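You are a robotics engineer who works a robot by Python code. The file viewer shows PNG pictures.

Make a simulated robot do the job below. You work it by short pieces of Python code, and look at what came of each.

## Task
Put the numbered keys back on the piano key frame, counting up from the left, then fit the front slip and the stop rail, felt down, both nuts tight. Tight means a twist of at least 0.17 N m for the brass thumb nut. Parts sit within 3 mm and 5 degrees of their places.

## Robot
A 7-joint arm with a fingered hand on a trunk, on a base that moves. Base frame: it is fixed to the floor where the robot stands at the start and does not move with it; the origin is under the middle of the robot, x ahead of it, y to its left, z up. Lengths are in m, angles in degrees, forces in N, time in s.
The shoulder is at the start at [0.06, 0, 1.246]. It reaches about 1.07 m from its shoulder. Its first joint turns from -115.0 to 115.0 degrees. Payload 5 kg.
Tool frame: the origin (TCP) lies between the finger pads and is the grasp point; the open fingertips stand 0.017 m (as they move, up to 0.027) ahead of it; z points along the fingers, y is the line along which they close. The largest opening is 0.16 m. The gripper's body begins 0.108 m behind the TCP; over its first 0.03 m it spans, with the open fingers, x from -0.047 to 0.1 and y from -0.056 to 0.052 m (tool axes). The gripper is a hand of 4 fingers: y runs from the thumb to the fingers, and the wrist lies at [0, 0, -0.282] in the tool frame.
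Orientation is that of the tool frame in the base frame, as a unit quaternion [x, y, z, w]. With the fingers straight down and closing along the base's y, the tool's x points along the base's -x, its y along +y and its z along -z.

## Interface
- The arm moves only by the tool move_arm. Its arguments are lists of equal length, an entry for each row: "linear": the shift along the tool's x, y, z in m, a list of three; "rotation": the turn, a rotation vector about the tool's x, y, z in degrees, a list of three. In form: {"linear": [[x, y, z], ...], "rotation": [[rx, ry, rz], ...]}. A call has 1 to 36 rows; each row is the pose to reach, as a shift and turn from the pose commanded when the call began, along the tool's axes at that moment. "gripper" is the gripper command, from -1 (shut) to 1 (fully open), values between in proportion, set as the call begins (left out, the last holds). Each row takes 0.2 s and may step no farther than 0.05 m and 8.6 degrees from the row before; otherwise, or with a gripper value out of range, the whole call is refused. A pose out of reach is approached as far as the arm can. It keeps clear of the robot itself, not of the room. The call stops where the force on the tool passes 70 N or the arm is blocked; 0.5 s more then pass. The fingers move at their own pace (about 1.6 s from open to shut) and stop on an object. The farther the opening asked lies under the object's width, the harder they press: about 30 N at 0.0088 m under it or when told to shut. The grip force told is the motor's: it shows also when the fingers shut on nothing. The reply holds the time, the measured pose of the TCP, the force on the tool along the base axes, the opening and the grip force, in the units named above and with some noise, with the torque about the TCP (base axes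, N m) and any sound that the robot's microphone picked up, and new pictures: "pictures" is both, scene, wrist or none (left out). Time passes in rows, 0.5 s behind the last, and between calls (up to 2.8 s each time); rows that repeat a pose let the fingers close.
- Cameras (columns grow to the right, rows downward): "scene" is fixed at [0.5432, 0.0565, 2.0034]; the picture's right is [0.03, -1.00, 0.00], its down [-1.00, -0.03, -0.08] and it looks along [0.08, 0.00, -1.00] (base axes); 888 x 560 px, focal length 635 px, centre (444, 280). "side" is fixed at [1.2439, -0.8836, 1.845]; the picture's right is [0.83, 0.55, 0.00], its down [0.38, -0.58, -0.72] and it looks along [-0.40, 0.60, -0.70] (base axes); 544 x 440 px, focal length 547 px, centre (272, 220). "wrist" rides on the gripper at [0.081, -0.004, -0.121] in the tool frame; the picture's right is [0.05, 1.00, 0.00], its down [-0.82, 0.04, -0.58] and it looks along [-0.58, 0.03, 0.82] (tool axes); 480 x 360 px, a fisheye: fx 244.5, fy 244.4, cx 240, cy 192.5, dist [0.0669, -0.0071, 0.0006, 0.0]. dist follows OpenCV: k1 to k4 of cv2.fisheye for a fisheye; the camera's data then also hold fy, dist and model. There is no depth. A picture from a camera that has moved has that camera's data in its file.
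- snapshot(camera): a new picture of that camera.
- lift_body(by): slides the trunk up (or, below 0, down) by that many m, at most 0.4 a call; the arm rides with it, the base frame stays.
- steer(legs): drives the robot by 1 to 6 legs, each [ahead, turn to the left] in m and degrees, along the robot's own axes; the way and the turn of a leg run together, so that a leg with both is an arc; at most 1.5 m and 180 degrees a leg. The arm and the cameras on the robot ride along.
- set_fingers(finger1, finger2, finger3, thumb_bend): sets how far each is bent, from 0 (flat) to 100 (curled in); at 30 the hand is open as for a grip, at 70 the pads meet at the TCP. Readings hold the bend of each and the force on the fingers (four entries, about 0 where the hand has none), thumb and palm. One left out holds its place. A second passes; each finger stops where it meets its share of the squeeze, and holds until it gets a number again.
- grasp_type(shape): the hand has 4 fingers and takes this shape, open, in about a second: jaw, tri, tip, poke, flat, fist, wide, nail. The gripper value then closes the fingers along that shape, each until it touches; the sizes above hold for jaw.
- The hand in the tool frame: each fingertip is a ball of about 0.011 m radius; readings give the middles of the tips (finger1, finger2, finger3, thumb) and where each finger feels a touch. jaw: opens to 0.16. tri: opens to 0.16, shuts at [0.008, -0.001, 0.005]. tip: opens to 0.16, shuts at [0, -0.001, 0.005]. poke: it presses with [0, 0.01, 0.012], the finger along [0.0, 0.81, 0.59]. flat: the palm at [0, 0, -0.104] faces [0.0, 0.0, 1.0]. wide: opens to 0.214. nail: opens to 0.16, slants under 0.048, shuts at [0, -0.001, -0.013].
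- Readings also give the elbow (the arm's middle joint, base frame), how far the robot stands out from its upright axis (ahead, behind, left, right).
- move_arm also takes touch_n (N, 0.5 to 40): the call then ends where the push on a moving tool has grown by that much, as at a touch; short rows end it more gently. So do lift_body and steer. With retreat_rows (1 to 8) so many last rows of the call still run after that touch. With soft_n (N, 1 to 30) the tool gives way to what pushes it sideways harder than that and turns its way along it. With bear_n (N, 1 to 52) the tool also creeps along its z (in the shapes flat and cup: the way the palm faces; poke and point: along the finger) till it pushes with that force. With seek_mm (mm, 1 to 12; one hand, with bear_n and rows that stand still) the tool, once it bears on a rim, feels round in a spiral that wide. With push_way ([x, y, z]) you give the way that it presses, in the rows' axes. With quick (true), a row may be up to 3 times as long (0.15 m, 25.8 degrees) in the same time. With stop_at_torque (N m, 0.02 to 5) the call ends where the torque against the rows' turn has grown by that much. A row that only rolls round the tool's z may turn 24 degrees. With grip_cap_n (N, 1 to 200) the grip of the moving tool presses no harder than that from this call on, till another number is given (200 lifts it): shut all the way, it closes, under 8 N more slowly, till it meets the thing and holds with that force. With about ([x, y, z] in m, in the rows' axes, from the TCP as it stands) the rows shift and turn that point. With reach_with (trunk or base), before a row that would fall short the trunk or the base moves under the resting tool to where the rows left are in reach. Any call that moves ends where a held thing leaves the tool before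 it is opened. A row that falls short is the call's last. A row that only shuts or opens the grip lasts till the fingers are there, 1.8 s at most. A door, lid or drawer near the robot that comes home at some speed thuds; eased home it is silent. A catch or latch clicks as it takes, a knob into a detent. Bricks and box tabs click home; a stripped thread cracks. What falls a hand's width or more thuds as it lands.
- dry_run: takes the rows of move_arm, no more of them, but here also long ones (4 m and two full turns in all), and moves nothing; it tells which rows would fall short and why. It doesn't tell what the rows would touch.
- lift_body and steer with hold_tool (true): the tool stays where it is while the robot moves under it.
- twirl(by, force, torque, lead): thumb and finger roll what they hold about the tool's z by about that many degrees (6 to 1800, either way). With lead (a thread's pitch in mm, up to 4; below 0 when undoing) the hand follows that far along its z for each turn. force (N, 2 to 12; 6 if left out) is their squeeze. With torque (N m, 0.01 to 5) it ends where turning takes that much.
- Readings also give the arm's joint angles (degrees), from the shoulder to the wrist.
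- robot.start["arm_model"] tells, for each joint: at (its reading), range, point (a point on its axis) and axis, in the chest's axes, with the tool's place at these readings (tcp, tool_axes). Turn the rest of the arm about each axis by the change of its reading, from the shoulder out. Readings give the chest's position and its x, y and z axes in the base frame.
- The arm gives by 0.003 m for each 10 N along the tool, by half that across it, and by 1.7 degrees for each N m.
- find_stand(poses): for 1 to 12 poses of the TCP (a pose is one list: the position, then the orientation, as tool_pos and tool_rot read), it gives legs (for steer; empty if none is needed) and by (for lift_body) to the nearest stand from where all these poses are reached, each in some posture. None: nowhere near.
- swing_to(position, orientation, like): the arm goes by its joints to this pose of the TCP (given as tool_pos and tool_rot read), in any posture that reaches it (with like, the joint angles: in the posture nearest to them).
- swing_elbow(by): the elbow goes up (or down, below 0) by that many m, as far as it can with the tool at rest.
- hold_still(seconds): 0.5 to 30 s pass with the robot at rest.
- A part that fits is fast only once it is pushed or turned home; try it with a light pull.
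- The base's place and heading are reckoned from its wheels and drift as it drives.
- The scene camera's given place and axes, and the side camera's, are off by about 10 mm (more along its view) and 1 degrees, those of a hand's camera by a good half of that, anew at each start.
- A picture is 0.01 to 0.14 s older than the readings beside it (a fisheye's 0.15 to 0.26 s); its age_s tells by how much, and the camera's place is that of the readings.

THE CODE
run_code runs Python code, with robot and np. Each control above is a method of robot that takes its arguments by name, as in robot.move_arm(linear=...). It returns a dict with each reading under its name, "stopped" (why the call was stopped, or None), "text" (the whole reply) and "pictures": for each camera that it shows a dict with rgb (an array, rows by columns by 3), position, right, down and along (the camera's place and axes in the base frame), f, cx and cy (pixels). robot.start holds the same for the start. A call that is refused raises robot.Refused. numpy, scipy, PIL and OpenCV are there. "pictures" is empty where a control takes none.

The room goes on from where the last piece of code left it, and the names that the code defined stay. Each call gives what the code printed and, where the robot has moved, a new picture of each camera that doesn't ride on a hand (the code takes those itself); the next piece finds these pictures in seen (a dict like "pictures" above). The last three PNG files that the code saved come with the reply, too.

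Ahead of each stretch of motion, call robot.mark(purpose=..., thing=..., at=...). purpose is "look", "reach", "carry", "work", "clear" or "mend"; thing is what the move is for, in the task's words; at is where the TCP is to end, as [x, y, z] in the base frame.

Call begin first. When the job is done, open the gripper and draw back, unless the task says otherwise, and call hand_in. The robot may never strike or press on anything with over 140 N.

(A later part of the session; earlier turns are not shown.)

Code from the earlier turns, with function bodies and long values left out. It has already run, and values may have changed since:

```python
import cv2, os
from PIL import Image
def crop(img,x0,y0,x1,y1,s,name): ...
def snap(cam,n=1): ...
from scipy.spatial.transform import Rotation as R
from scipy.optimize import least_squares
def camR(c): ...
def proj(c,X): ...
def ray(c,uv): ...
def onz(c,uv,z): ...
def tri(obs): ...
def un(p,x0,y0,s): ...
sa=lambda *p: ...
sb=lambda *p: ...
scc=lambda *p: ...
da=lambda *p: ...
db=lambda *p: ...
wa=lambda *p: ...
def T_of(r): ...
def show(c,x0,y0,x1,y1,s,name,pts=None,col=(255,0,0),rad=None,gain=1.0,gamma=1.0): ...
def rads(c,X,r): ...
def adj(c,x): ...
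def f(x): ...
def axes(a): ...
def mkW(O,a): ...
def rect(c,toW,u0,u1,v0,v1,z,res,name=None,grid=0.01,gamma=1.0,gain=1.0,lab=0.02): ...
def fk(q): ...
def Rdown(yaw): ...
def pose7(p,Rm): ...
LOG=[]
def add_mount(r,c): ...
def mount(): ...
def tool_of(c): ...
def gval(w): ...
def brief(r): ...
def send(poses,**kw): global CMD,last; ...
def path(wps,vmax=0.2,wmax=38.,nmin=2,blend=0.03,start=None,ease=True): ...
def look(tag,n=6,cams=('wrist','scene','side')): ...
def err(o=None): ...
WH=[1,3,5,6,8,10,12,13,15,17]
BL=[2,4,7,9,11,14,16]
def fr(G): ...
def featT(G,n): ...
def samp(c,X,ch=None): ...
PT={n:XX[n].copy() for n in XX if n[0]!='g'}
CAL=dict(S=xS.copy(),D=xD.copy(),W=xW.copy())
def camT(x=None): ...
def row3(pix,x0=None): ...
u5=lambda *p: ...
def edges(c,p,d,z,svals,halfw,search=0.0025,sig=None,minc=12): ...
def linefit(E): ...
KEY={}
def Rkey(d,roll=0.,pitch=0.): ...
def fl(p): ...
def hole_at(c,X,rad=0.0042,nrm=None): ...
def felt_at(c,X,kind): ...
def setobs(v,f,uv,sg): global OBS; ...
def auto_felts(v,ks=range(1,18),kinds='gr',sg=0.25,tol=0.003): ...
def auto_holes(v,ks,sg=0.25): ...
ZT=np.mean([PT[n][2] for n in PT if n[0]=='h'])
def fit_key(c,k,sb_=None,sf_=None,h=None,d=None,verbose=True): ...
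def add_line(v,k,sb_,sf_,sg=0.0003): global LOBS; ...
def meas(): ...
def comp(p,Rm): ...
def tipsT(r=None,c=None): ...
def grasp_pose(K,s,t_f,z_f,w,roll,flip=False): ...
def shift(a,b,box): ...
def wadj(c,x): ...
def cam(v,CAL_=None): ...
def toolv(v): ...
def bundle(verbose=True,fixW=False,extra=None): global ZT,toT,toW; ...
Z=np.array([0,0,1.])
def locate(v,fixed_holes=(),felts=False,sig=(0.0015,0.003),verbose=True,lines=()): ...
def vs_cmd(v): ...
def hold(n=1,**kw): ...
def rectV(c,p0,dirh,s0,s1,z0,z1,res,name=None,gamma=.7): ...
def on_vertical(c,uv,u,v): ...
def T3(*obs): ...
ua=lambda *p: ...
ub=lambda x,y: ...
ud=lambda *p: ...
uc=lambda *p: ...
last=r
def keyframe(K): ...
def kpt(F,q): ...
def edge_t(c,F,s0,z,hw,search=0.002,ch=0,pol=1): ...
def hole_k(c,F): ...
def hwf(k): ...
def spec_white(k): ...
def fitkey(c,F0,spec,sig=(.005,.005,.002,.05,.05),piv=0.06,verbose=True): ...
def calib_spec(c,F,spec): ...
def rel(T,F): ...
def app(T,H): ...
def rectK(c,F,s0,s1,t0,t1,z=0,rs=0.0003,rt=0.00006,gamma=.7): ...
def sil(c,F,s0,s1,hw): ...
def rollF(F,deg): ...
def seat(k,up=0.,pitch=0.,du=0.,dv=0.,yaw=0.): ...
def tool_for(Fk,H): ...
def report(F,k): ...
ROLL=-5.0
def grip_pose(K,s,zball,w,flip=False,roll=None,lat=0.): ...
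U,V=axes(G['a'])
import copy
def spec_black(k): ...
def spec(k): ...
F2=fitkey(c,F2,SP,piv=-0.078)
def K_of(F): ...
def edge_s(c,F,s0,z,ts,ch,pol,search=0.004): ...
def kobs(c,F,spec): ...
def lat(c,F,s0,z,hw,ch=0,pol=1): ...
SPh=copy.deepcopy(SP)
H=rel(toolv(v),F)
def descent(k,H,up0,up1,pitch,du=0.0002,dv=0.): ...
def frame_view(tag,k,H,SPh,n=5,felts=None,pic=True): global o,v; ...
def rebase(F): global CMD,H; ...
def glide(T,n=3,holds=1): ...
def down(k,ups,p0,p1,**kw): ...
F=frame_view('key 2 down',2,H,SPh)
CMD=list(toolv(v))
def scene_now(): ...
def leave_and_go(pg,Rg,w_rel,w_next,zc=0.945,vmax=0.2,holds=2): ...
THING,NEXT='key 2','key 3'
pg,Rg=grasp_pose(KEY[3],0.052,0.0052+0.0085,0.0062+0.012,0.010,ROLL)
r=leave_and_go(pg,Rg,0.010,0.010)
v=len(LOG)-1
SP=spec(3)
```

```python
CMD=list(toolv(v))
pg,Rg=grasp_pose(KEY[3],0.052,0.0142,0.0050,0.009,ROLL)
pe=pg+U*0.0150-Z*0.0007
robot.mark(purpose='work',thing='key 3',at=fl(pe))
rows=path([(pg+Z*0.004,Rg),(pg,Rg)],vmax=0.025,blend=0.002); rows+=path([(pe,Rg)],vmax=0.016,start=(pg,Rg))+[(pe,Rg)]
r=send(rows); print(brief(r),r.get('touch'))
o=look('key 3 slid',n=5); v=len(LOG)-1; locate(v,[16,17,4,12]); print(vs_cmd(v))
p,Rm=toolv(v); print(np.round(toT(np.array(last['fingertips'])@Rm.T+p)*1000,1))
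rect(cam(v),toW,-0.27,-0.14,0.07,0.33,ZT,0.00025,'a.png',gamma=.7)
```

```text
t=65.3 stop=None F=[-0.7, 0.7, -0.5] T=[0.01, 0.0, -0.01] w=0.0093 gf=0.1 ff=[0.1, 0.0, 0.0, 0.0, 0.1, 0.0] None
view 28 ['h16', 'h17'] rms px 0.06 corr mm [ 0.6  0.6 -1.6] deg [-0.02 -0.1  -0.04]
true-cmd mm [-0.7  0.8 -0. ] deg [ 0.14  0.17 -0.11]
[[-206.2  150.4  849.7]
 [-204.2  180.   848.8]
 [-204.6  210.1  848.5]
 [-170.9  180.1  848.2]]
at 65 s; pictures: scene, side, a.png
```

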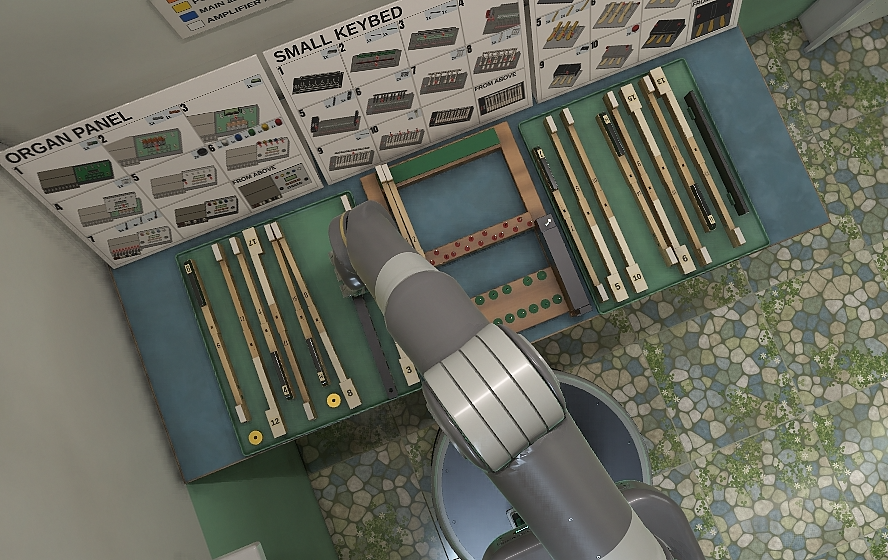

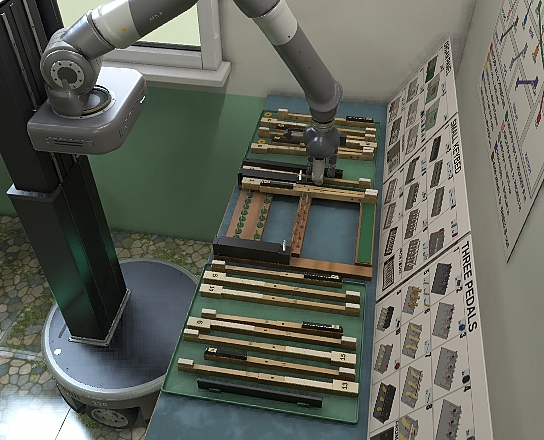

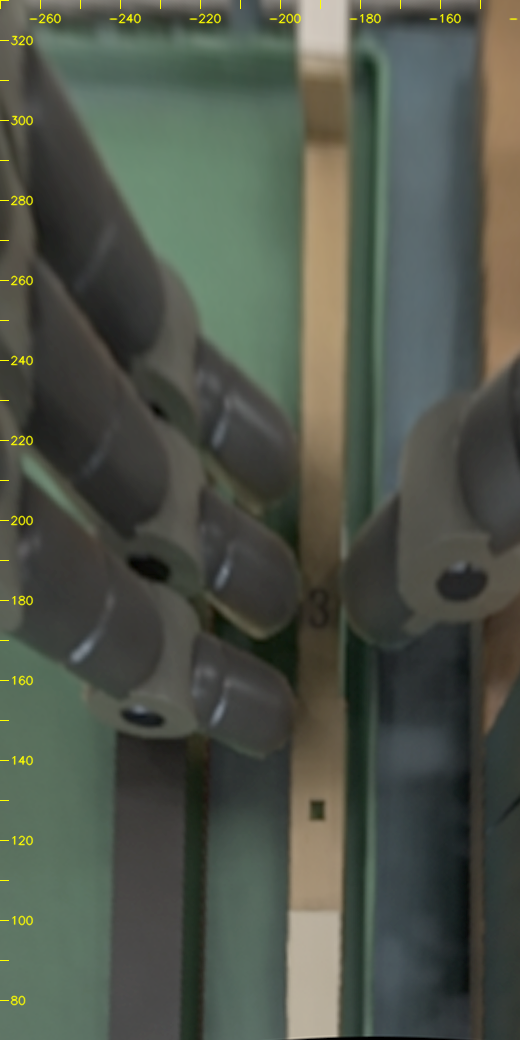

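```python
print('rim corner',T3(('S',sa(762,88)),(28,proj(cam(28),toW([-0.1755,0.3185,ZT]))[0])))
CMD=list(toolv(v))
def find_key(c,k,h0,d0,z=None):
    """line of a key that lies in the tray, from its hole and edges"""
    hx=hole_at(c,toW([h0[0],h0[1],ZT if z is None else z])); K=dict(h=toT(hx),d=np.array(d0,float)/np.linalg.norm(d0))
    F=fitkey(c,keyframe(K),spec(k),sig=(.003,.003,.0004,.001,.03)); K=K_of(F); K['h'][2]=ZT
    print(k,np.round(K['h']*1000,1),'yaw %.2f'%np.degrees(np.arctan(-K['d'][0]/K['d'][1]))); return K
K3=find_key(cam(v),3,(-0.1907,0.1275),(0.012,1))
p1,R1=grasp_pose(K3,0.052,0.0160,-0.0015,0.009,3.0)
p2=p1-U*0.0175
robot.mark(purpose='mend',thing='key 3 and the stop rail',at=fl(p2))
rows=path([(p1,R1)],vmax=0.02,wmax=16); rows+=path([(p2,R1)],vmax=0.02,start=(p1,R1))+[(p2,R1)]
r=send(rows); print(brief(r),r.get('touch'))
o=look('key 3 back',n=5); v=len(LOG)-1; locate(v,[16,17,4,12]); print(vs_cmd(v))
p,Rm=toolv(v); print(np.round(toT(np.array(last['fingertips'])@Rm.T+p)*1000,1))
rect(cam(v),toW,-0.27,-0.14,0.07,0.33,ZT,0.00025,'a.png',gamma=.7)
```

```text
rim corner (array([-175. ,  329.9,  838.6]), [array([-0.2,  0.1]), array([-0.3, -0. ])])
key fit: ds,dt,dz mm [-0.36 -0.28  0.82] pitch(nose up),yaw deg [-0.01 -0.15] obs ['cover', 'step', 'block', 'hole'] 11 rms 0.82
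3 [-190.7  127.3  845.3] yaw -0.84
t=68.4 stop=None F=[1.0, -3.0, 0.0] T=[-0.01, 0.02, -0.01] w=0.0091 gf=0.1 ff=[0.0, 0.1, 0.3, 0.1, 3.7, 0.0] [None, None, [-0.0311, 0.0052, 0.0065], [0.003, -0.0202, 0.0174]]
no landmarks
true-cmd mm [ 2.6 -0.5  0.1] deg [-0.21 -0.21  0.11]
[[-221.2  149.9  843.1]
 [-220.2  178.9  843.1]
 [-220.5  209.   842.2]
 [-186.6  178.7  847.7]]
at 68 s; pictures: scene, side, a.png
```

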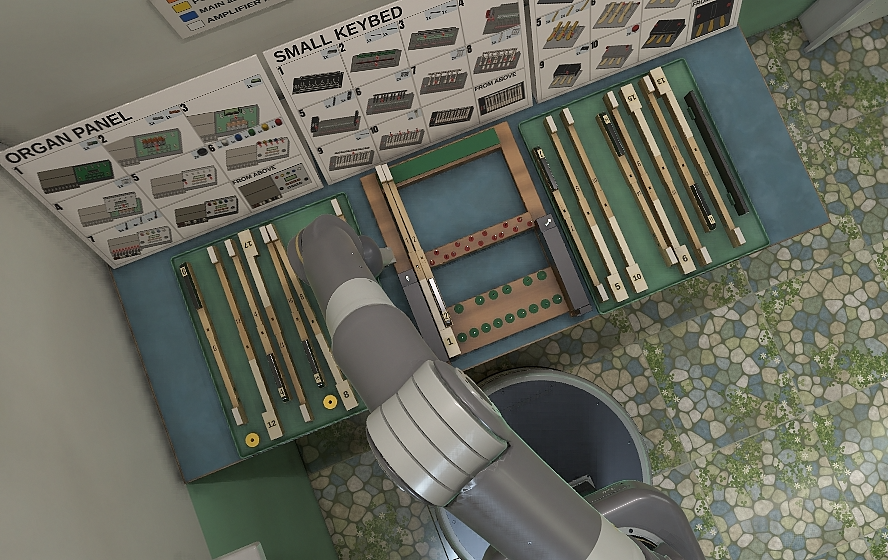

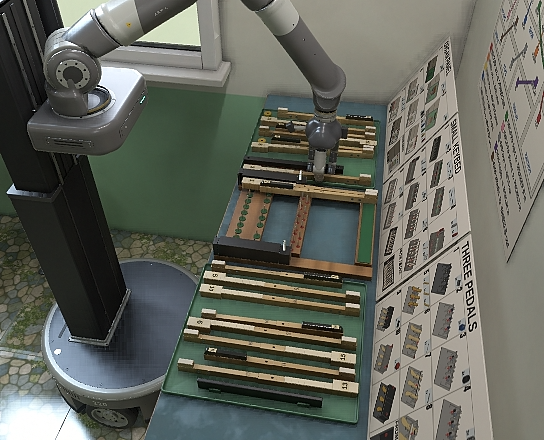

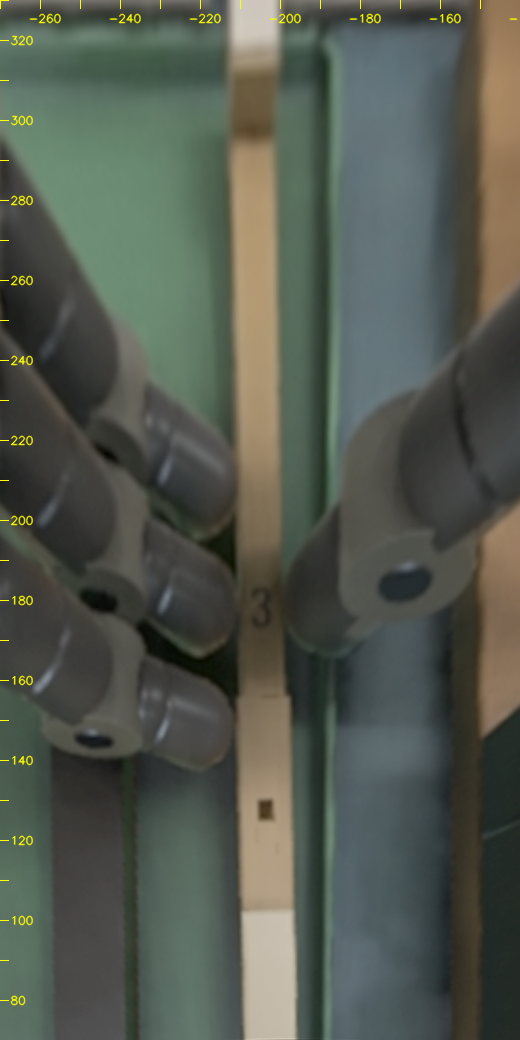

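```python
pc,Rc=CMD[0].copy(),CMD[1].copy()
wp=[(pc+U*0.002+Z*0.002,Rc),(pc+U*0.002+Z*0.0068,Rc),(pc-U*0.008+Z*0.0062,Rc),(pc-U*0.0125+Z*0.002,Rc),(pc-U*0.0195+Z*0.001,Rc)]
robot.mark(purpose='mend',thing='key 3',at=fl(wp[-1][0]))
r=send(path(wp,vmax=0.014,blend=0.0015)+[wp[-1]],touch_n=4); print(brief(r),r.get('touch'))
o=look('key 3 off rim',n=5); v=len(LOG)-1
rect(cam(v),toW,-0.29,-0.14,0.07,0.33,ZT,0.00025,'a.png',gamma=.7)
cs=scene_now(); rect(cs,toW,-0.55,-0.15,-0.07,0.38,ZT,0.0004,'b.png',gamma=.8)
p,Rm=toolv(v); print(np.round(toT(np.array(last['fingertips'])@Rm.T+p)*1000,1))
```

```text
t=71.8 stop=None F=[-0.3, -0.9, 0.8] T=[0.04, 0.04, 0.01] w=0.0102 gf=0.0 ff=[0.3, 0.1, 0.3, 0.0, 0.5, 0.1] [[0.0307, 0.0307, 0.0067], None, None, [0.0011, -0.0064, 0.0084]]
[[-242.5  148.7  844.1]
 [-242.2  178.1  843.7]
 [-243.3  208.3  844.2]
 [-208.9  177.7  848.2]]
at 72 s; pictures: scene, side, a.png, b.png
```

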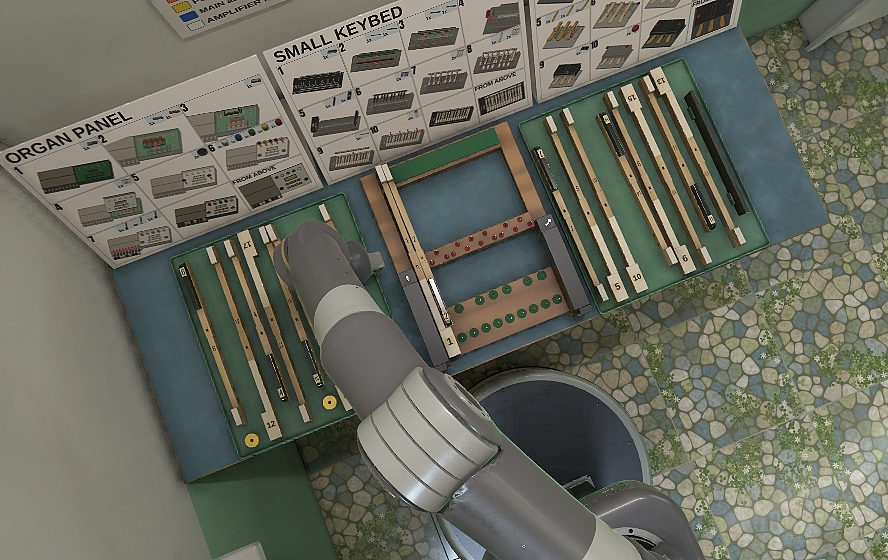

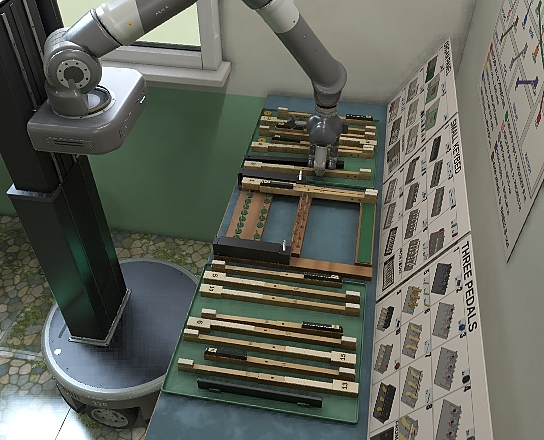

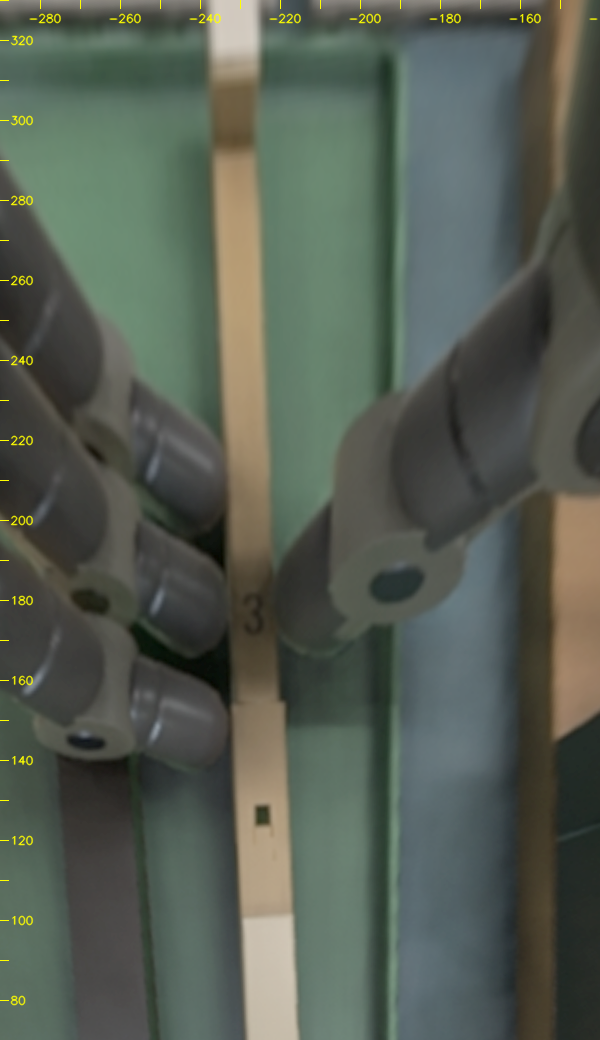

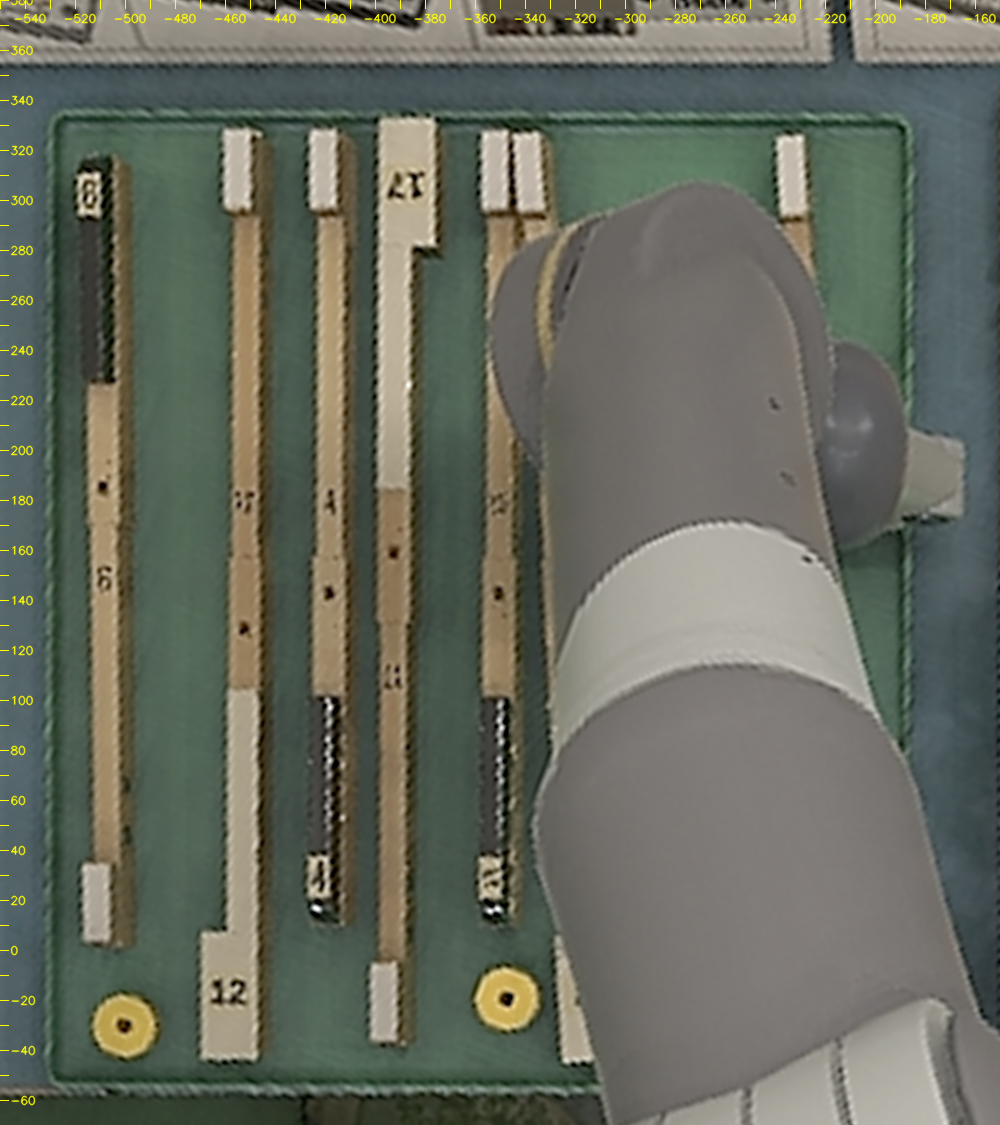

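```python
def tray_shift(c_old,c_new,box,init):
    u0,u1,v0,v1=box; res=0.0005
    A=rect(c_old,toW,u0,u1,v0,v1,ZT,res,grid=0)[:,:,0].astype(np.float32); B=rect(c_new,toW,u0+init[0],u1+init[0],v0+init[1],v1+init[1],ZT,res,grid=0)[:,:,0].astype(np.float32)
    cc,M=cv2.findTransformECC(A,B,np.eye(2,3,dtype=np.float32),cv2.MOTION_EUCLIDEAN,(3,200,1e-7),None,7)
    def f(q):
        x=M@[(q[0]-u0)/res,(v1-q[1])/res,1]; return np.array([u0+init[0]+x[0]*res,v1+init[1]-x[1]*res,q[2]])
    return f,cc,-np.arctan2(M[1,0],M[0,0])
ft,cc,da_=tray_shift(cam('S'),cs,(-0.515,-0.36,-0.05,0.335),(-0.011,0)); print(cc,np.degrees(da_))
PT_OLD=copy.deepcopy(PT); KEY_OLD=copy.deepcopy(KEY)
for n in ['h9','h12','h4','h17','h16','nut1','nut2']:
    q=ft(toT(PT[n])); print(n,np.round((q-toT(PT[n]))*1000,2)); PT[n]=toW(q)
for k in (9,12,4,17,16):
    KEY[k]=dict(h=toT(PT['h%d'%k]),d=R.from_rotvec([0,0,da_]).apply(np.r_[KEY[k]['d'],0])[:2])
locate(v,[16,17,4,12]); print(vs_cmd(v))
K3=find_key(cam(v),3,(-0.2245,0.1264),(-0.043,1))
CMD=list(toolv(v))
def close_and_fit(k,Fa,cap=17):
    """picture with the tips around the key, close, picture again; gives the key's pose in the tool"""
    global v,o,H,SP
    SP=spec(k); piv=-0.078 if k in BL else 0.064
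    r=hold(2,gripper=-1,grip_cap_n=cap); print('closed',brief(r),r.get('touch'))
    o=look('closed on key %d'%k,n=4,cams=('wrist',)); v=len(LOG)-1
    Fb=fitkey(cam(v),Fa,SP,piv=piv,sig=(.003,.003,.002,.004,.02)); H=rel(toolv(v),Fb)
    Fb=fitkey(cam(v),Fb,SP,piv=piv,sig=(.003,.003,.002,.004,.02)); H=rel(toolv(v),Fb)
    print('tips in key frame',np.round((np.array(r['fingertips'])-H[0])@H[1]*1000,1).tolist())
    show(cam(v),160,30,320,350,3,'a.png',gamma=.7); return r
pg,Rg=grip_pose(K3,0.064,-0.0040,0.0125)
robot.mark(purpose='reach',thing='key 3',at=fl(pg))
r=send(path([(pg+Z*0.005,Rg),(pg,Rg)],vmax=0.02,wmax=14,blend=0.002)+[(pg,Rg)],gripper=gval(0.0125),touch_n=4); print(brief(r),r.get('touch'))
if r['stopped'] is None and max(r['finger forces'])<2: close_and_fit(3,keyframe(K3))
```

```text
0.9763832178796932 0.42997032
h9 [-9.9  -1.98  0.  ]
h12 [-9.48 -1.56  0.  ]
h4 [-9.58 -1.3   0.  ]
h17 [-9.71 -1.11  0.  ]
h16 [-9.58 -0.79  0.  ]
nut1 [-8.29 -1.95  0.  ]
nut2 [-8.36 -0.79  0.  ]
view 30 ['h16', 'h17'] rms px 0.03 corr mm [0.3 0.5 0. ] deg [ 0.02 -0.01  0.  ]
true-cmd mm [ 0.5 -0.7 -0.2] deg [-0.22 -0.09  0.11]
key fit: ds,dt,dz mm [-0.33  0.06  0.97] pitch(nose up),yaw deg [ 0.   -0.04] obs ['cover', 'step', 'block', 'hole'] 11 rms 0.61
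3 [-224.3  126.5  845.3] yaw 2.43
t=73.6 stop=None F=[0.3, -0.1, 0.5] T=[-0.02, 0.0, 0.04] w=0.0125 gf=0.1 ff=[0.1, 0.0, 0.1, 0.1, 0.1, 0.0] None
closed t=74.8 stop=None F=[0.4, -0.2, -0.6] T=[0.02, 0.02, 0.0] w=0.0066 gf=16.9 ff=[4.7, 5.7, 5.4, 0.0, 15.8, 0.0] [[0.0327, 0.0044, 0.0046], [0.0002, 0.005, 0.0065], [-0.0298, 0.0031, 0.0046], [-0.0002, -0.0059, 0.0047]]
key fit: ds,dt,dz mm [ 0.08 -0.3   1.81] pitch(nose up),yaw deg [-0.28 -0.41] obs ['cover', 'step', 'block', 'hole'] 11 rms 0.37
key fit: ds,dt,dz mm [ 0.02  0.01 -0.08] pitch(nose up),yaw deg [-0.08 -0.01] obs ['cover', 'step', 'block', 'hole'] 11 rms 0.33
tips in key frame [[32.9, 13.1, -5.6], [63.4, 14.0, -5.5], [92.5, 13.7, -6.0], [63.4, -15.2, -6.5]]
at 75 s; pictures: scene, side, a.png
```

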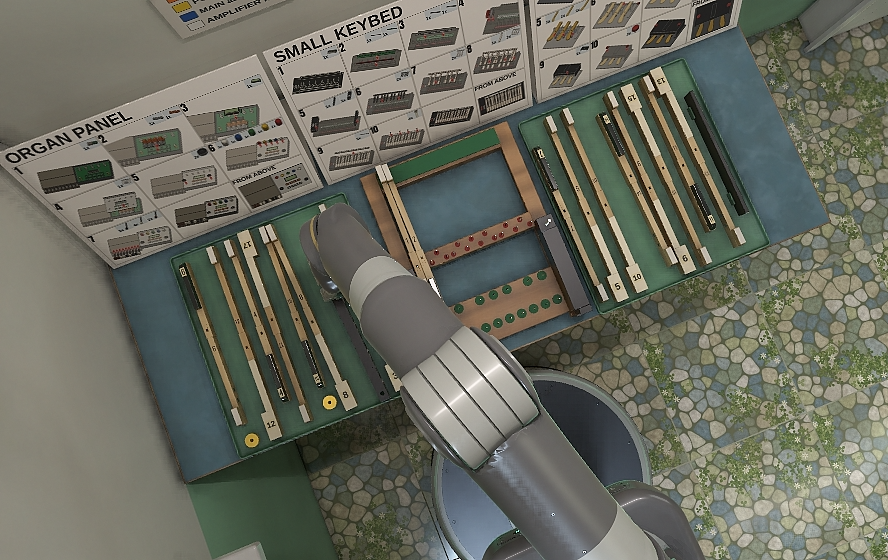

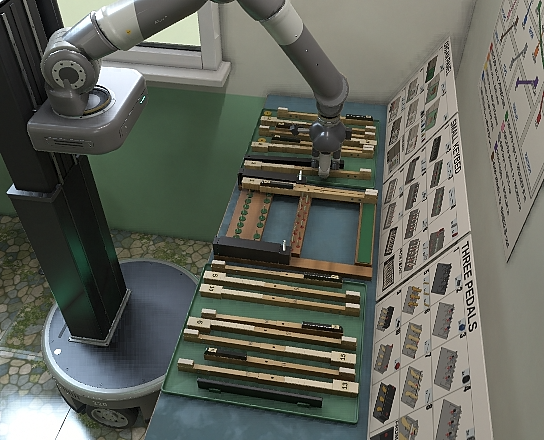

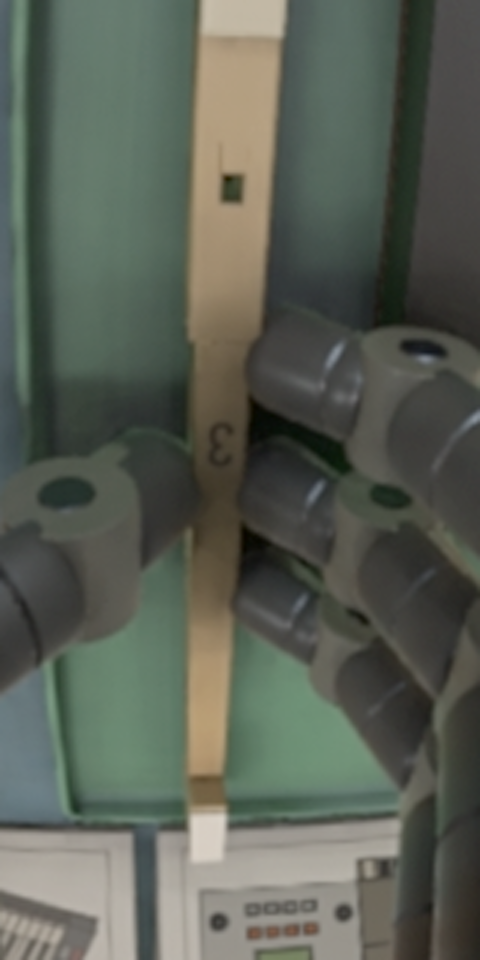

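```python
PTn=PT; PT=PT_OLD; locate(11,[3,16,17,4,12]); c=cam(11); PT=PTn
Kc=fit_key(c,1,sb_=np.arange(0.12,0.16,0.008),sf_=[-0.016,-0.01,0.01,0.02],h=toT(hole_at(c,toW([-0.2771,0.1291,ZT]))),d=np.array([0.004,1.]))
SW=calib_spec(c,keyframe(Kc),spec(1))['S']
SP=spec(3); Fb=fitkey(cam(v),app(toolv(v),H),SP,piv=0.064,sig=(.003,.003,.002,.002,.02)); H=rel(toolv(v),Fb)
def hand_spec(k):
    s=spec(k)
    s['L']=s['L'][:2] if k in BL else []
    return s
def lifted(H,k):
    """expected sag and roll once the key hangs"""
    piv=np.array([-0.078,0,0.006]) if k in BL else np.array([0.064,0,-0.005])
    Rn=H[1]@R.from_rotvec([0,1.1 if k in BL else -0.45,0],degrees=True).as_matrix()@R.from_rotvec([-1.2,0,0],degrees=True).as_matrix()
    return H[0]+H[1]@piv-Rn@piv,Rn
def carry(k,up=0.036,zc=None,vmax=0.16):
    global H
    H=lifted(H,k); ph,Rh=tool_for(seat(k,up,dv=-0.0005 if k in WH else 0.0005),H)
    robot.mark(purpose='carry',thing='key %d'%k,at=fl(tool_for(seat(k,0.010,2),H)[0]))
    pc=CMD[0]; zc=zc or (0.97 if k in BL else 0.96)
    rows=path([(np.r_[pc[:2],zc],CMD[1]),(np.r_[ph[:2],zc],Rh),(ph,Rh)],vmax=vmax,blend=0.022)+[(ph,Rh)]*2
    for i in range(0,len(rows),36): r=send(rows[i:i+36])
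    print('carried',brief(r)); return r
carry(3); SPh=hand_spec(3)
F=frame_view('key 3 over pins',3,H,SPh)
c=cam(v); print('cover',lat(c,F,-0.032,0.002,0.0065,2),'wood',lat(c,F,-0.014,0,0.0065),lat(c,F,0.014,0,0.0065),lat(c,F,0.125,0,0.0052),lat(c,F,0.15,0,0.0052),'blocktop',lat(c,F,0.181,0.014,0.0052,2))
Image.fromarray(rectK(c,F,-0.05,0.24,-0.014,0.014)).save('b.png')
```

```text
view 11 ['h3', 'h16', 'h17', 'h4', 'h12'] rms px 0.06 corr mm [-1.3 -0.1  0.7] deg [-0.01  0.05 -0.13]
1 [-277.3  129.   845.3] yaw -0.23 w [np.float64(10.6), np.float64(12.9)] rms 0.07 n 10
  cover -25.02 -> -25.03 (0.199)  step 28.08 -> 28.12 (0.197)  block 165.06 -> 165.77 (0.240)
key fit: ds,dt,dz mm [ 0.05  0.04 -0.37] pitch(nose up),yaw deg [0.02 0.  ] obs ['cover', 'step', 'block', 'hole'] 11 rms 0.32
carried t=77.7 stop=None F=[0.1, -0.3, -0.4] T=[0.04, -0.01, 0.0] w=0.0064 gf=17.2 ff=[4.8, 5.5, 5.3, 0.0, 15.5, 0.0]
view 32 ['r4', 'r5', 'r6', 'r7', 'r8', 'r9', 'r10', 'r11', 'r12', 'r14', 'r15', 'r16'] rms px 0.05 corr mm [0.  0.6 0. ] deg [0.01 0.   0.02]
true-cmd mm [-0.  -0.1 -1.3] deg [ 0.11  0.02 -0.18]
key fit: ds,dt,dz mm [ 0.05  0.35 -0.92] pitch(nose up),yaw deg [-0.05 -0.03] obs ['cover', 'step', 'block', 'hole'] 0 rms 2.29
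hole foot off pin (u,v,up) mm [-0.61 -0.53 33.61] front off pin [-1.16 -0.53 33.21]
cover (np.float64(-6.23), np.float64(6.56)) wood (np.float64(-7.07), np.float64(6.44)) (np.float64(-7.51), np.float64(6.49)) (np.float64(-6.28), np.float64(4.75)) (np.float64(-5.73), np.float64(4.79)) blocktop (np.float64(-5.6), np.float64(3.87))
at 78 s; pictures: scene, side, a.png, b.png
```

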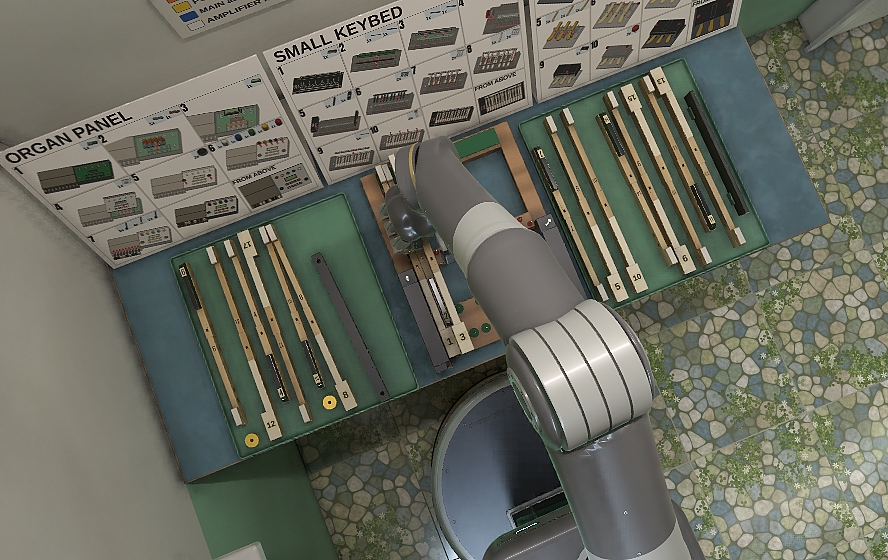

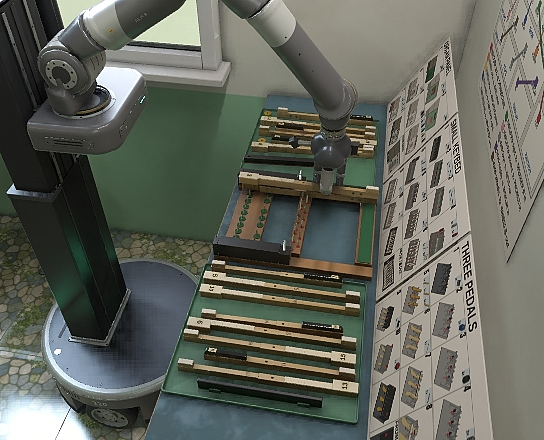

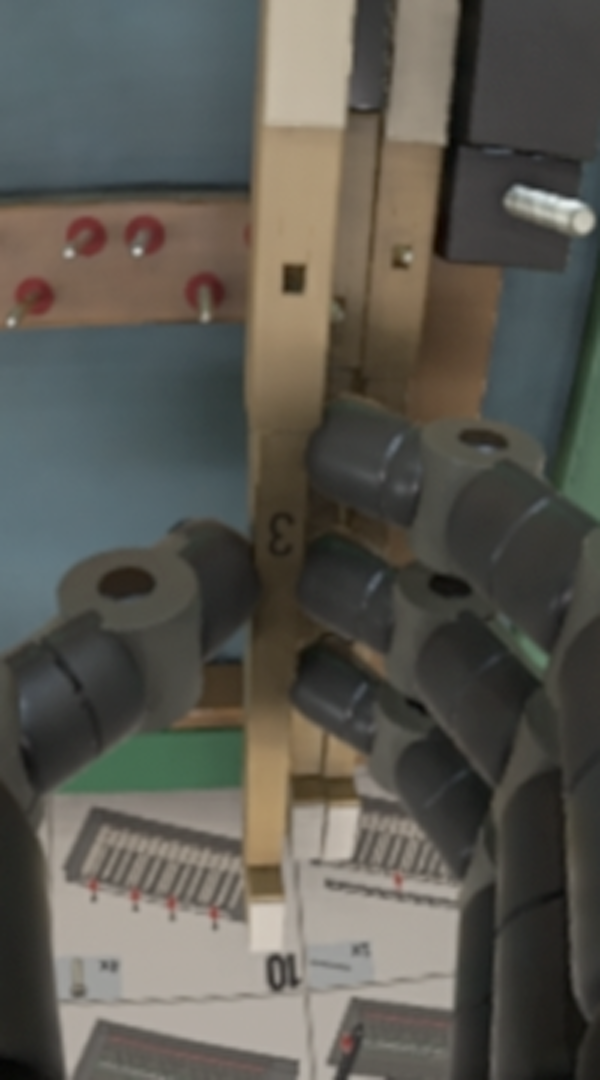

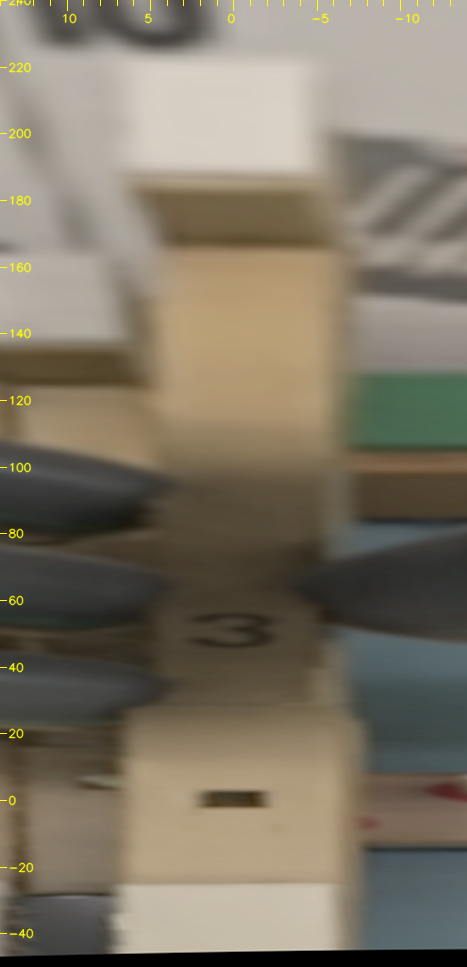

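```python
from scipy.special import erf
def lat_diff(c,F,A,B,hw,ch=0):
    """middle of the band over which the picture changes between key places A and B (lists of (s,z))"""
    ts=np.arange(-hw-0.0045,hw+0.0045,0.0002)
    def pr(L): return np.mean([samp(c,kpt(F,np.c_[np.full(len(ts),s_),ts,np.full(len(ts),z_)]))[0][:,ch] for s_,z_ in L],0)
    d=pr(A)-pr(B); px=np.linalg.norm(np.diff(proj(c,kpt(F,[[A[0][0],0,A[0][1]],[A[0][0],0.001,A[0][1]]])),axis=0)); sg=0.001*0.95/px*1.414
    def f(x):
        L=0.5*(1+erf((ts-x[0]-hw)/sg)); Rr=0.5*(1-erf((ts-x[0]+hw)/sg)); return (x[1]*(1-L-Rr)+x[2]*L+x[3]*Rr-d)
    s=least_squares(f,[0,d[len(d)//2],0,0],x_scale=[.001,10,10,10])
    if s.x[1]<12 or s.x[1]-max(s.x[2],s.x[3])<0.4*s.x[1] or np.std(s.fun)>0.15*s.x[1]: return None
    return s.x[0]
_kobs=kobs
def kobs(c,F,spec):
    O=_kobs(c,F,spec)
    if 'block' in spec['S']:
        sb_=spec['S']['block'][0]; e=edge_s(c,F,*spec['S']['block'])
        if e:
            s0=e[0]; g_=0.004 if sb_>0.16 else 0.008
            t_=lat_diff(c,F,[(s0-g_*a,0) for a in(1,1.3,1.6)],[(s0,z_) for z_ in(0.003,0.004,0.005)],0.0052)
            if t_ is not None: O.append(('t',np.array([sb_,0,0.002]),proj(c,kpt(F,[s0,t_,0.002]))[0],.2))
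    if 'cover' in spec['S']:
        e=edge_s(c,F,*spec['S']['cover'])
        if e:
            s0=e[0]; t_=lat_diff(c,F,[(s0-a,0.002) for a in(.0015,.002,.0025)],[(s0+a,0.002) for a in(.0015,.002,.0025)],spec.get('hw',0.0064),ch=2)
            if t_ is not None: O.append(('t',np.array([-0.025,0,0.002]),proj(c,kpt(F,[s0,t_,0.002]))[0],.4))
    return O
def hand_spec(k):
    s=spec(k); s['L']=s['L'][:2] if k in BL else []; s['S'].pop('step',None); s['hw']=hwf(k); return s
# check the new marks on tray pictures, where the full line fit is good
for v_,F_,k_ in((31,Fb,3),(11,keyframe(Kc),1),(19,None,2)):
    if F_ is None: F_=fitkey(cam(19),F2,spec(2),piv=-0.078,verbose=False)
    print(v_,[(np.round(o_[1]*1000),np.round((proj(cam(v_),kpt(F_,o_[1]))[0]-o_[2])[0],2)) for o_ in kobs(cam(v_),F_,hand_spec(k_)) if o_[0]=='t'])
def frame_view(tag,k,H,SPh,n=5,felts=None,pic=True,new=True):
    global v,o
    if new: o=look(tag,n=n); v=len(LOG)-1
    locate(v,felts=felts or [(t_,j) for t_ in('gr' if k in BL else 'r') for j in range(k+1,18)]); print(vs_cmd(v))
    F=fitkey(cam(v),app(toolv(v),H),SPh,piv=-0.078 if k in BL else 0.064,sig=(.001,.002,.0005,.03,.015)); report(F,k)
    if pic: show(cam(v),140,0,340,360,3,'a.png',gamma=.8)
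    return F
SPh=hand_spec(3); F=frame_view('',3,H,SPh,pic=False,new=False)
rebase(F)
r=send(glide(tool_for(seat(3,0.0262,0.3),H),n=4)); print(brief(r))
F=frame_view('key 3 over pin',3,H,SPh,pic=False)
```

```text
31 [(array([166.,   0.,   2.]), np.float64(-0.1)), (array([-25.,   0.,   2.]), np.float64(-0.67))]
11 [(array([166.,   0.,   2.]), np.float64(-0.09)), (array([-25.,   0.,   2.]), np.float64(-0.94))]
19 [(array([-118.,    0.,   13.]), np.float64(-0.12)), (array([-109.,    0.,   13.]), np.float64(-0.04)), (array([153.,   0.,   2.]), np.float64(-0.3))]
view 32 ['r4', 'r5', 'r6', 'r7', 'r8', 'r9', 'r10', 'r11', 'r12', 'r14', 'r15', 'r16'] rms px 0.05 corr mm [0.  0.6 0. ] deg [0.01 0.   0.02]
true-cmd mm [-0.  -0.1 -1.3] deg [ 0.11  0.02 -0.18]
key fit: ds,dt,dz mm [ 0.03 -0.04  0.24] pitch(nose up),yaw deg [ 0.61 -0.19] obs ['cover', 'block', 'hole'] 1 rms 0.24
hole foot off pin (u,v,up) mm [-0.4  -0.78 35.5 ] front off pin [-1.36 -0.78 36.79]
t=79.0 stop=None F=[-0.8, -0.3, -0.9] T=[-0.01, 0.01, 0.0] w=0.0064 gf=17.0 ff=[4.9, 5.5, 5.6, 0.0, 15.4, 0.1]
view 33 ['r4', 'r5', 'r6', 'r7', 'r8', 'r9', 'r10', 'r11', 'r12', 'r14', 'r15'] rms px 0.05 corr mm [ 1.4  1.3 -0.2] deg [ 0.02 -0.03  0.03]
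true-cmd mm [-0.5  0.3  0.3] deg [-0.21  0.25  0.13]
key fit: ds,dt,dz mm [-0.05 -0.19  0.11] pitch(nose up),yaw deg [ 0.06 -0.16] obs ['cover', 'block', 'hole'] 2 rms 0.10
hole foot off pin (u,v,up) mm [-0.47  0.14 26.9 ] front off pin [-0.55  0.14 26.82]
at 79 s; pictures: scene, side
```

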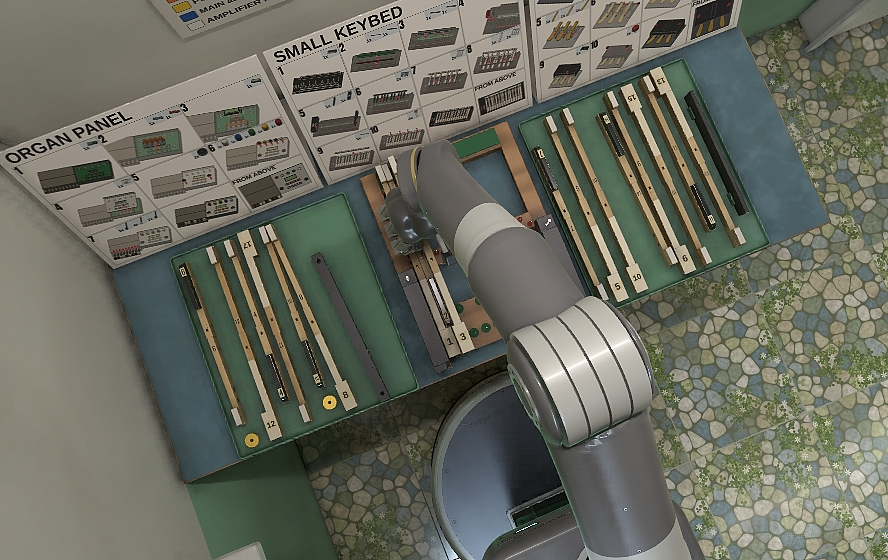

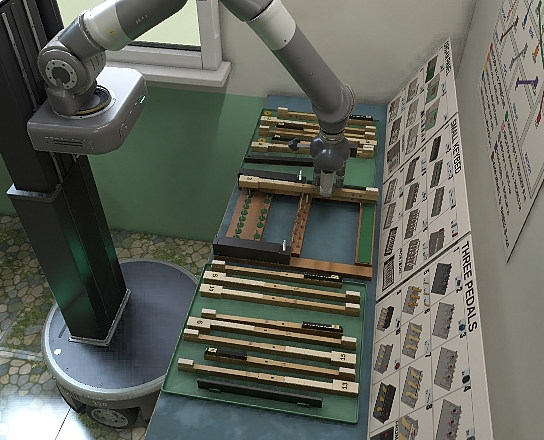

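```python
def kobs(c,F,spec):
    O=_kobs(c,F,spec)
    if 'block' in spec['S']:
        sb_=spec['S']['block'][0]; e=edge_s(c,F,*spec['S']['block'])
        if e:
            s0=e[0]; g_=0.004 if sb_>0.16 else 0.008
            t_=lat_diff(c,F,[(s0-g_*a,0) for a in(1,1.3,1.6)],[(s0,z_) for z_ in(0.003,0.004,0.005)],0.0052)
            if t_ is not None: O.append(('t',np.array([sb_,0,0.002]),proj(c,kpt(F,[s0,t_,0.002]))[0]-[0.1 if sb_>0.16 else 0.2,0],.2))
    return O
F=frame_view('',3,H,SPh,pic=False,new=False); rebase(F)
def down_white(k,upf=0.0165,pf=4.5,du=0.,dv=0.):
    seq=[(0.0258,0.3),(0.0247,0.4),(0.0233,0.6),(0.0218,1.2),(0.0204,1.9),(0.0192,2.6),(0.0182,3.2),(0.0174,3.8),(0.0168,4.3),(0.0165,4.5)]
    return [tool_for(seat(k,u_+(upf-0.0165)*(i/9)**2,p_*pf/4.5,du,dv),H) for i,(u_,p_) in enumerate(seq)]
r=send(down_white(3),touch_n=3); print(brief(r),r.get('touch'))
F=frame_view('key 3 down',3,H,SPh)
show(o['side'],225,150,390,215,7,'b.png',gamma=.7)
```

```text
view 33 ['r4', 'r5', 'r6', 'r7', 'r8', 'r9', 'r10', 'r11', 'r12', 'r14', 'r15'] rms px 0.05 corr mm [ 1.4  1.3 -0.2] deg [ 0.02 -0.03  0.03]
true-cmd mm [-0.5  0.3  0.3] deg [-0.21  0.25  0.13]
key fit: ds,dt,dz mm [-0.05 -0.23  0.11] pitch(nose up),yaw deg [ 0.06 -0.19] obs ['cover', 'block', 'hole'] 1 rms 0.11
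hole foot off pin (u,v,up) mm [-0.47  0.14 26.91] front off pin [-0.62  0.14 26.83]
t=81.3 stop=None F=[-0.1, -0.2, 0.5] T=[0.02, -0.03, -0.02] w=0.0063 gf=17.0 ff=[5.0, 5.4, 5.5, 0.1, 15.7, 0.0] [[0.0321, 0.0057, 0.0064], [0.0007, 0.0052, 0.0062], [-0.0298, 0.0037, 0.0057], [0.0005, -0.006, 0.0048]]
view 34 ['r4', 'r5', 'r6', 'r7', 'r8', 'r9', 'r10', 'r11', 'r12', 'r13', 'r14'] rms px 0.08 corr mm [-0.4  0.7 -0.3] deg [0.01 0.02 0.01]
true-cmd mm [-0.4  0.2  0.1] deg [ 0.28 -0.21 -0.03]
key fit: ds,dt,dz mm [0.06 0.15 0.25] pitch(nose up),yaw deg [0.15 0.25] obs ['cover', 'block', 'hole'] 1 rms 0.23
hole foot off pin (u,v,up) mm [-0.19  0.31 16.69] front off pin [0.42 0.79 4.85]
at 81 s; pictures: scene, side, a.png, b.png
```

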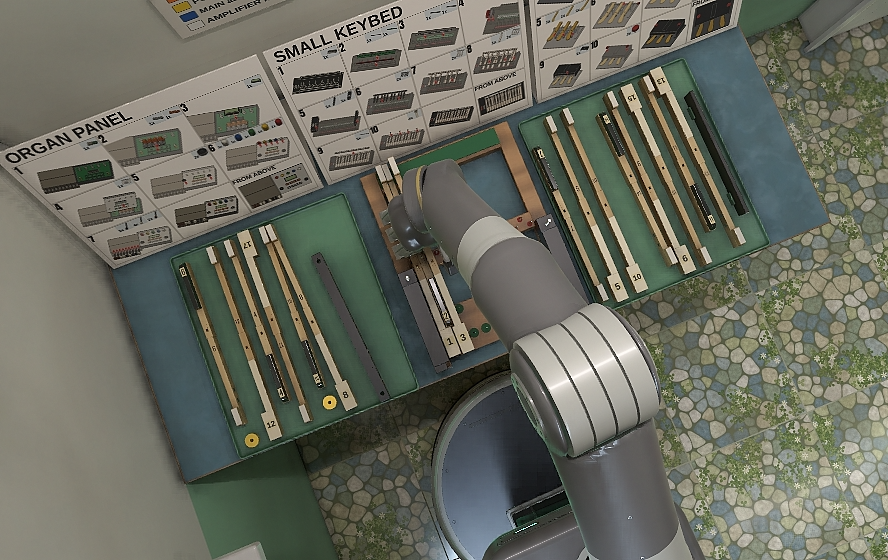

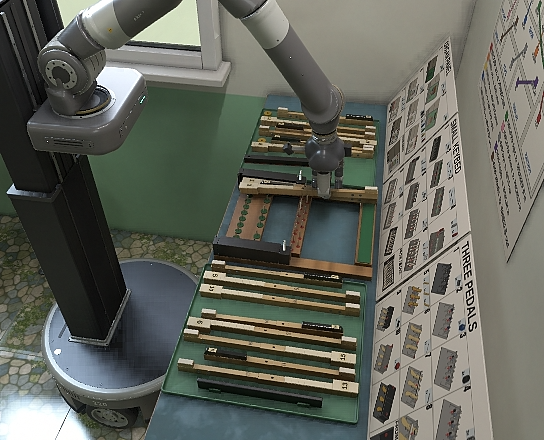

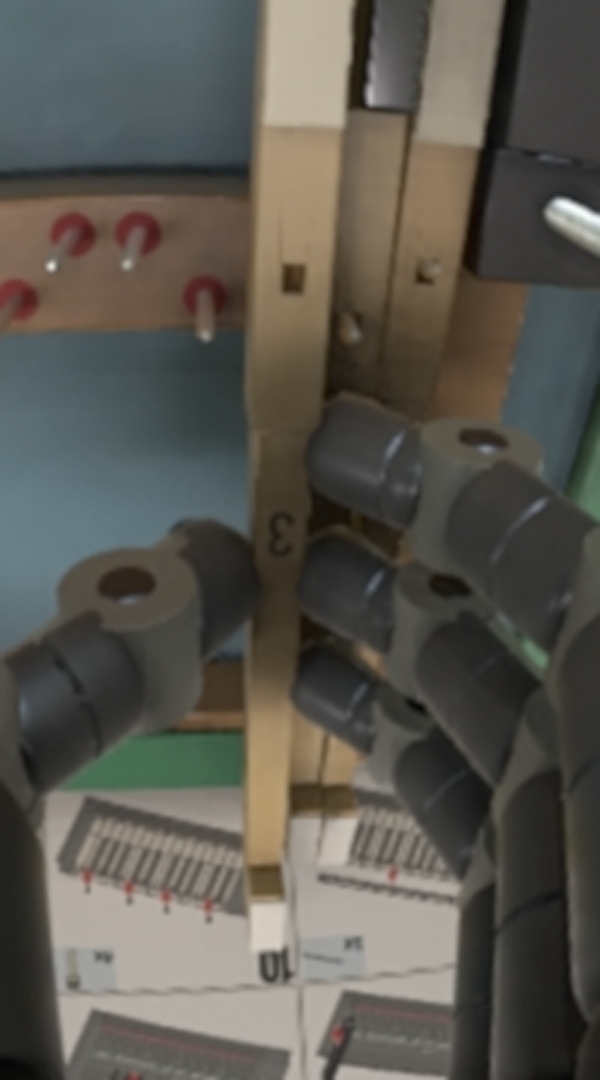

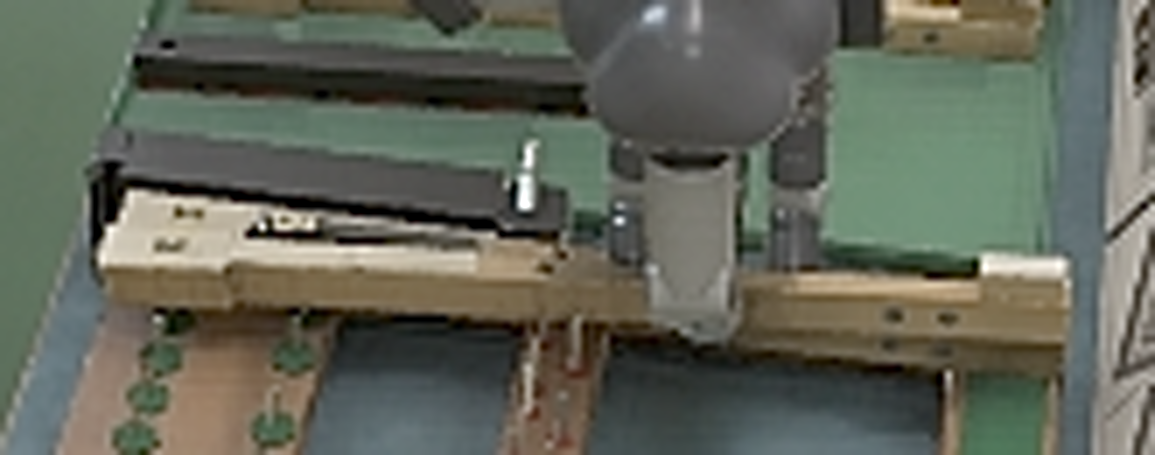

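```python
CMD=list(toolv(v)); THING,NEXT='key 3','key 17 (to free key 4)'
K17=KEY[17]; print(K17,KEY[4],KEY[16])
s17=K17['h'][1]-0.147
pg,Rg=grasp_pose(K17,s17,0.0128,0.0066,0.009,4.0,flip=True)
r=leave_and_go(pg+Z*0.012,Rg,0.0125,0.009)
o=look('over 4|17',n=5); v=len(LOG)-1; locate(v,[16,17,4,12]); print(vs_cmd(v))
p,Rm=toolv(v); print(np.round(toT(np.array(last['fingertips'])@Rm.T+p)*1000,1))
rect(cam(v),toW,-0.47,-0.31,0.03,0.30,ZT,0.00025,'a.png',gamma=.7)
rect(scene_now(),toW,-0.16,0.16,-0.06,0.36,0.8775,0.0004,'b.png',gamma=.8)
```

```text
{'h': array([-0.3927,  0.1591,  0.8453]), 'd': array([-0.0029, -1.    ])} {'h': array([-0.4185,  0.1428,  0.8453]), 'd': array([0.0057, 1.    ])} {'h': array([-0.3506,  0.1424,  0.8452]), 'd': array([0.0064, 1.    ])}
released t=82.8 stop=None F=[-0.4, 0.0, 0.3] T=[0.02, -0.02, 0.01] w=0.0126 gf=0.1 ff=[0.0, 0.0, 0.0, 0.0, 0.0, 0.0]
arrived t=86.1 stop=None F=[-0.3, 0.2, -0.4] T=[0.0, -0.03, 0.0] w=0.0083 gf=0.0 ff=[0.0, 0.1, 0.0, 0.0, 0.1, 0.0]
view 35 ['h16'] rms px 0.02 corr mm [ 1.1 -0.9 -0.2] deg [-0.03 -0.03 -0.02]
true-cmd mm [ 0.6 -2.9  0.2] deg [-0.01  0.13  0.17]
[[-405.1  113.5  862.6]
 [-404.8  144.4  863.1]
 [-404.   174.   863.6]
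 [-372.9  143.9  868.2]]
at 86 s; pictures: scene, side, a.png, b.png
```

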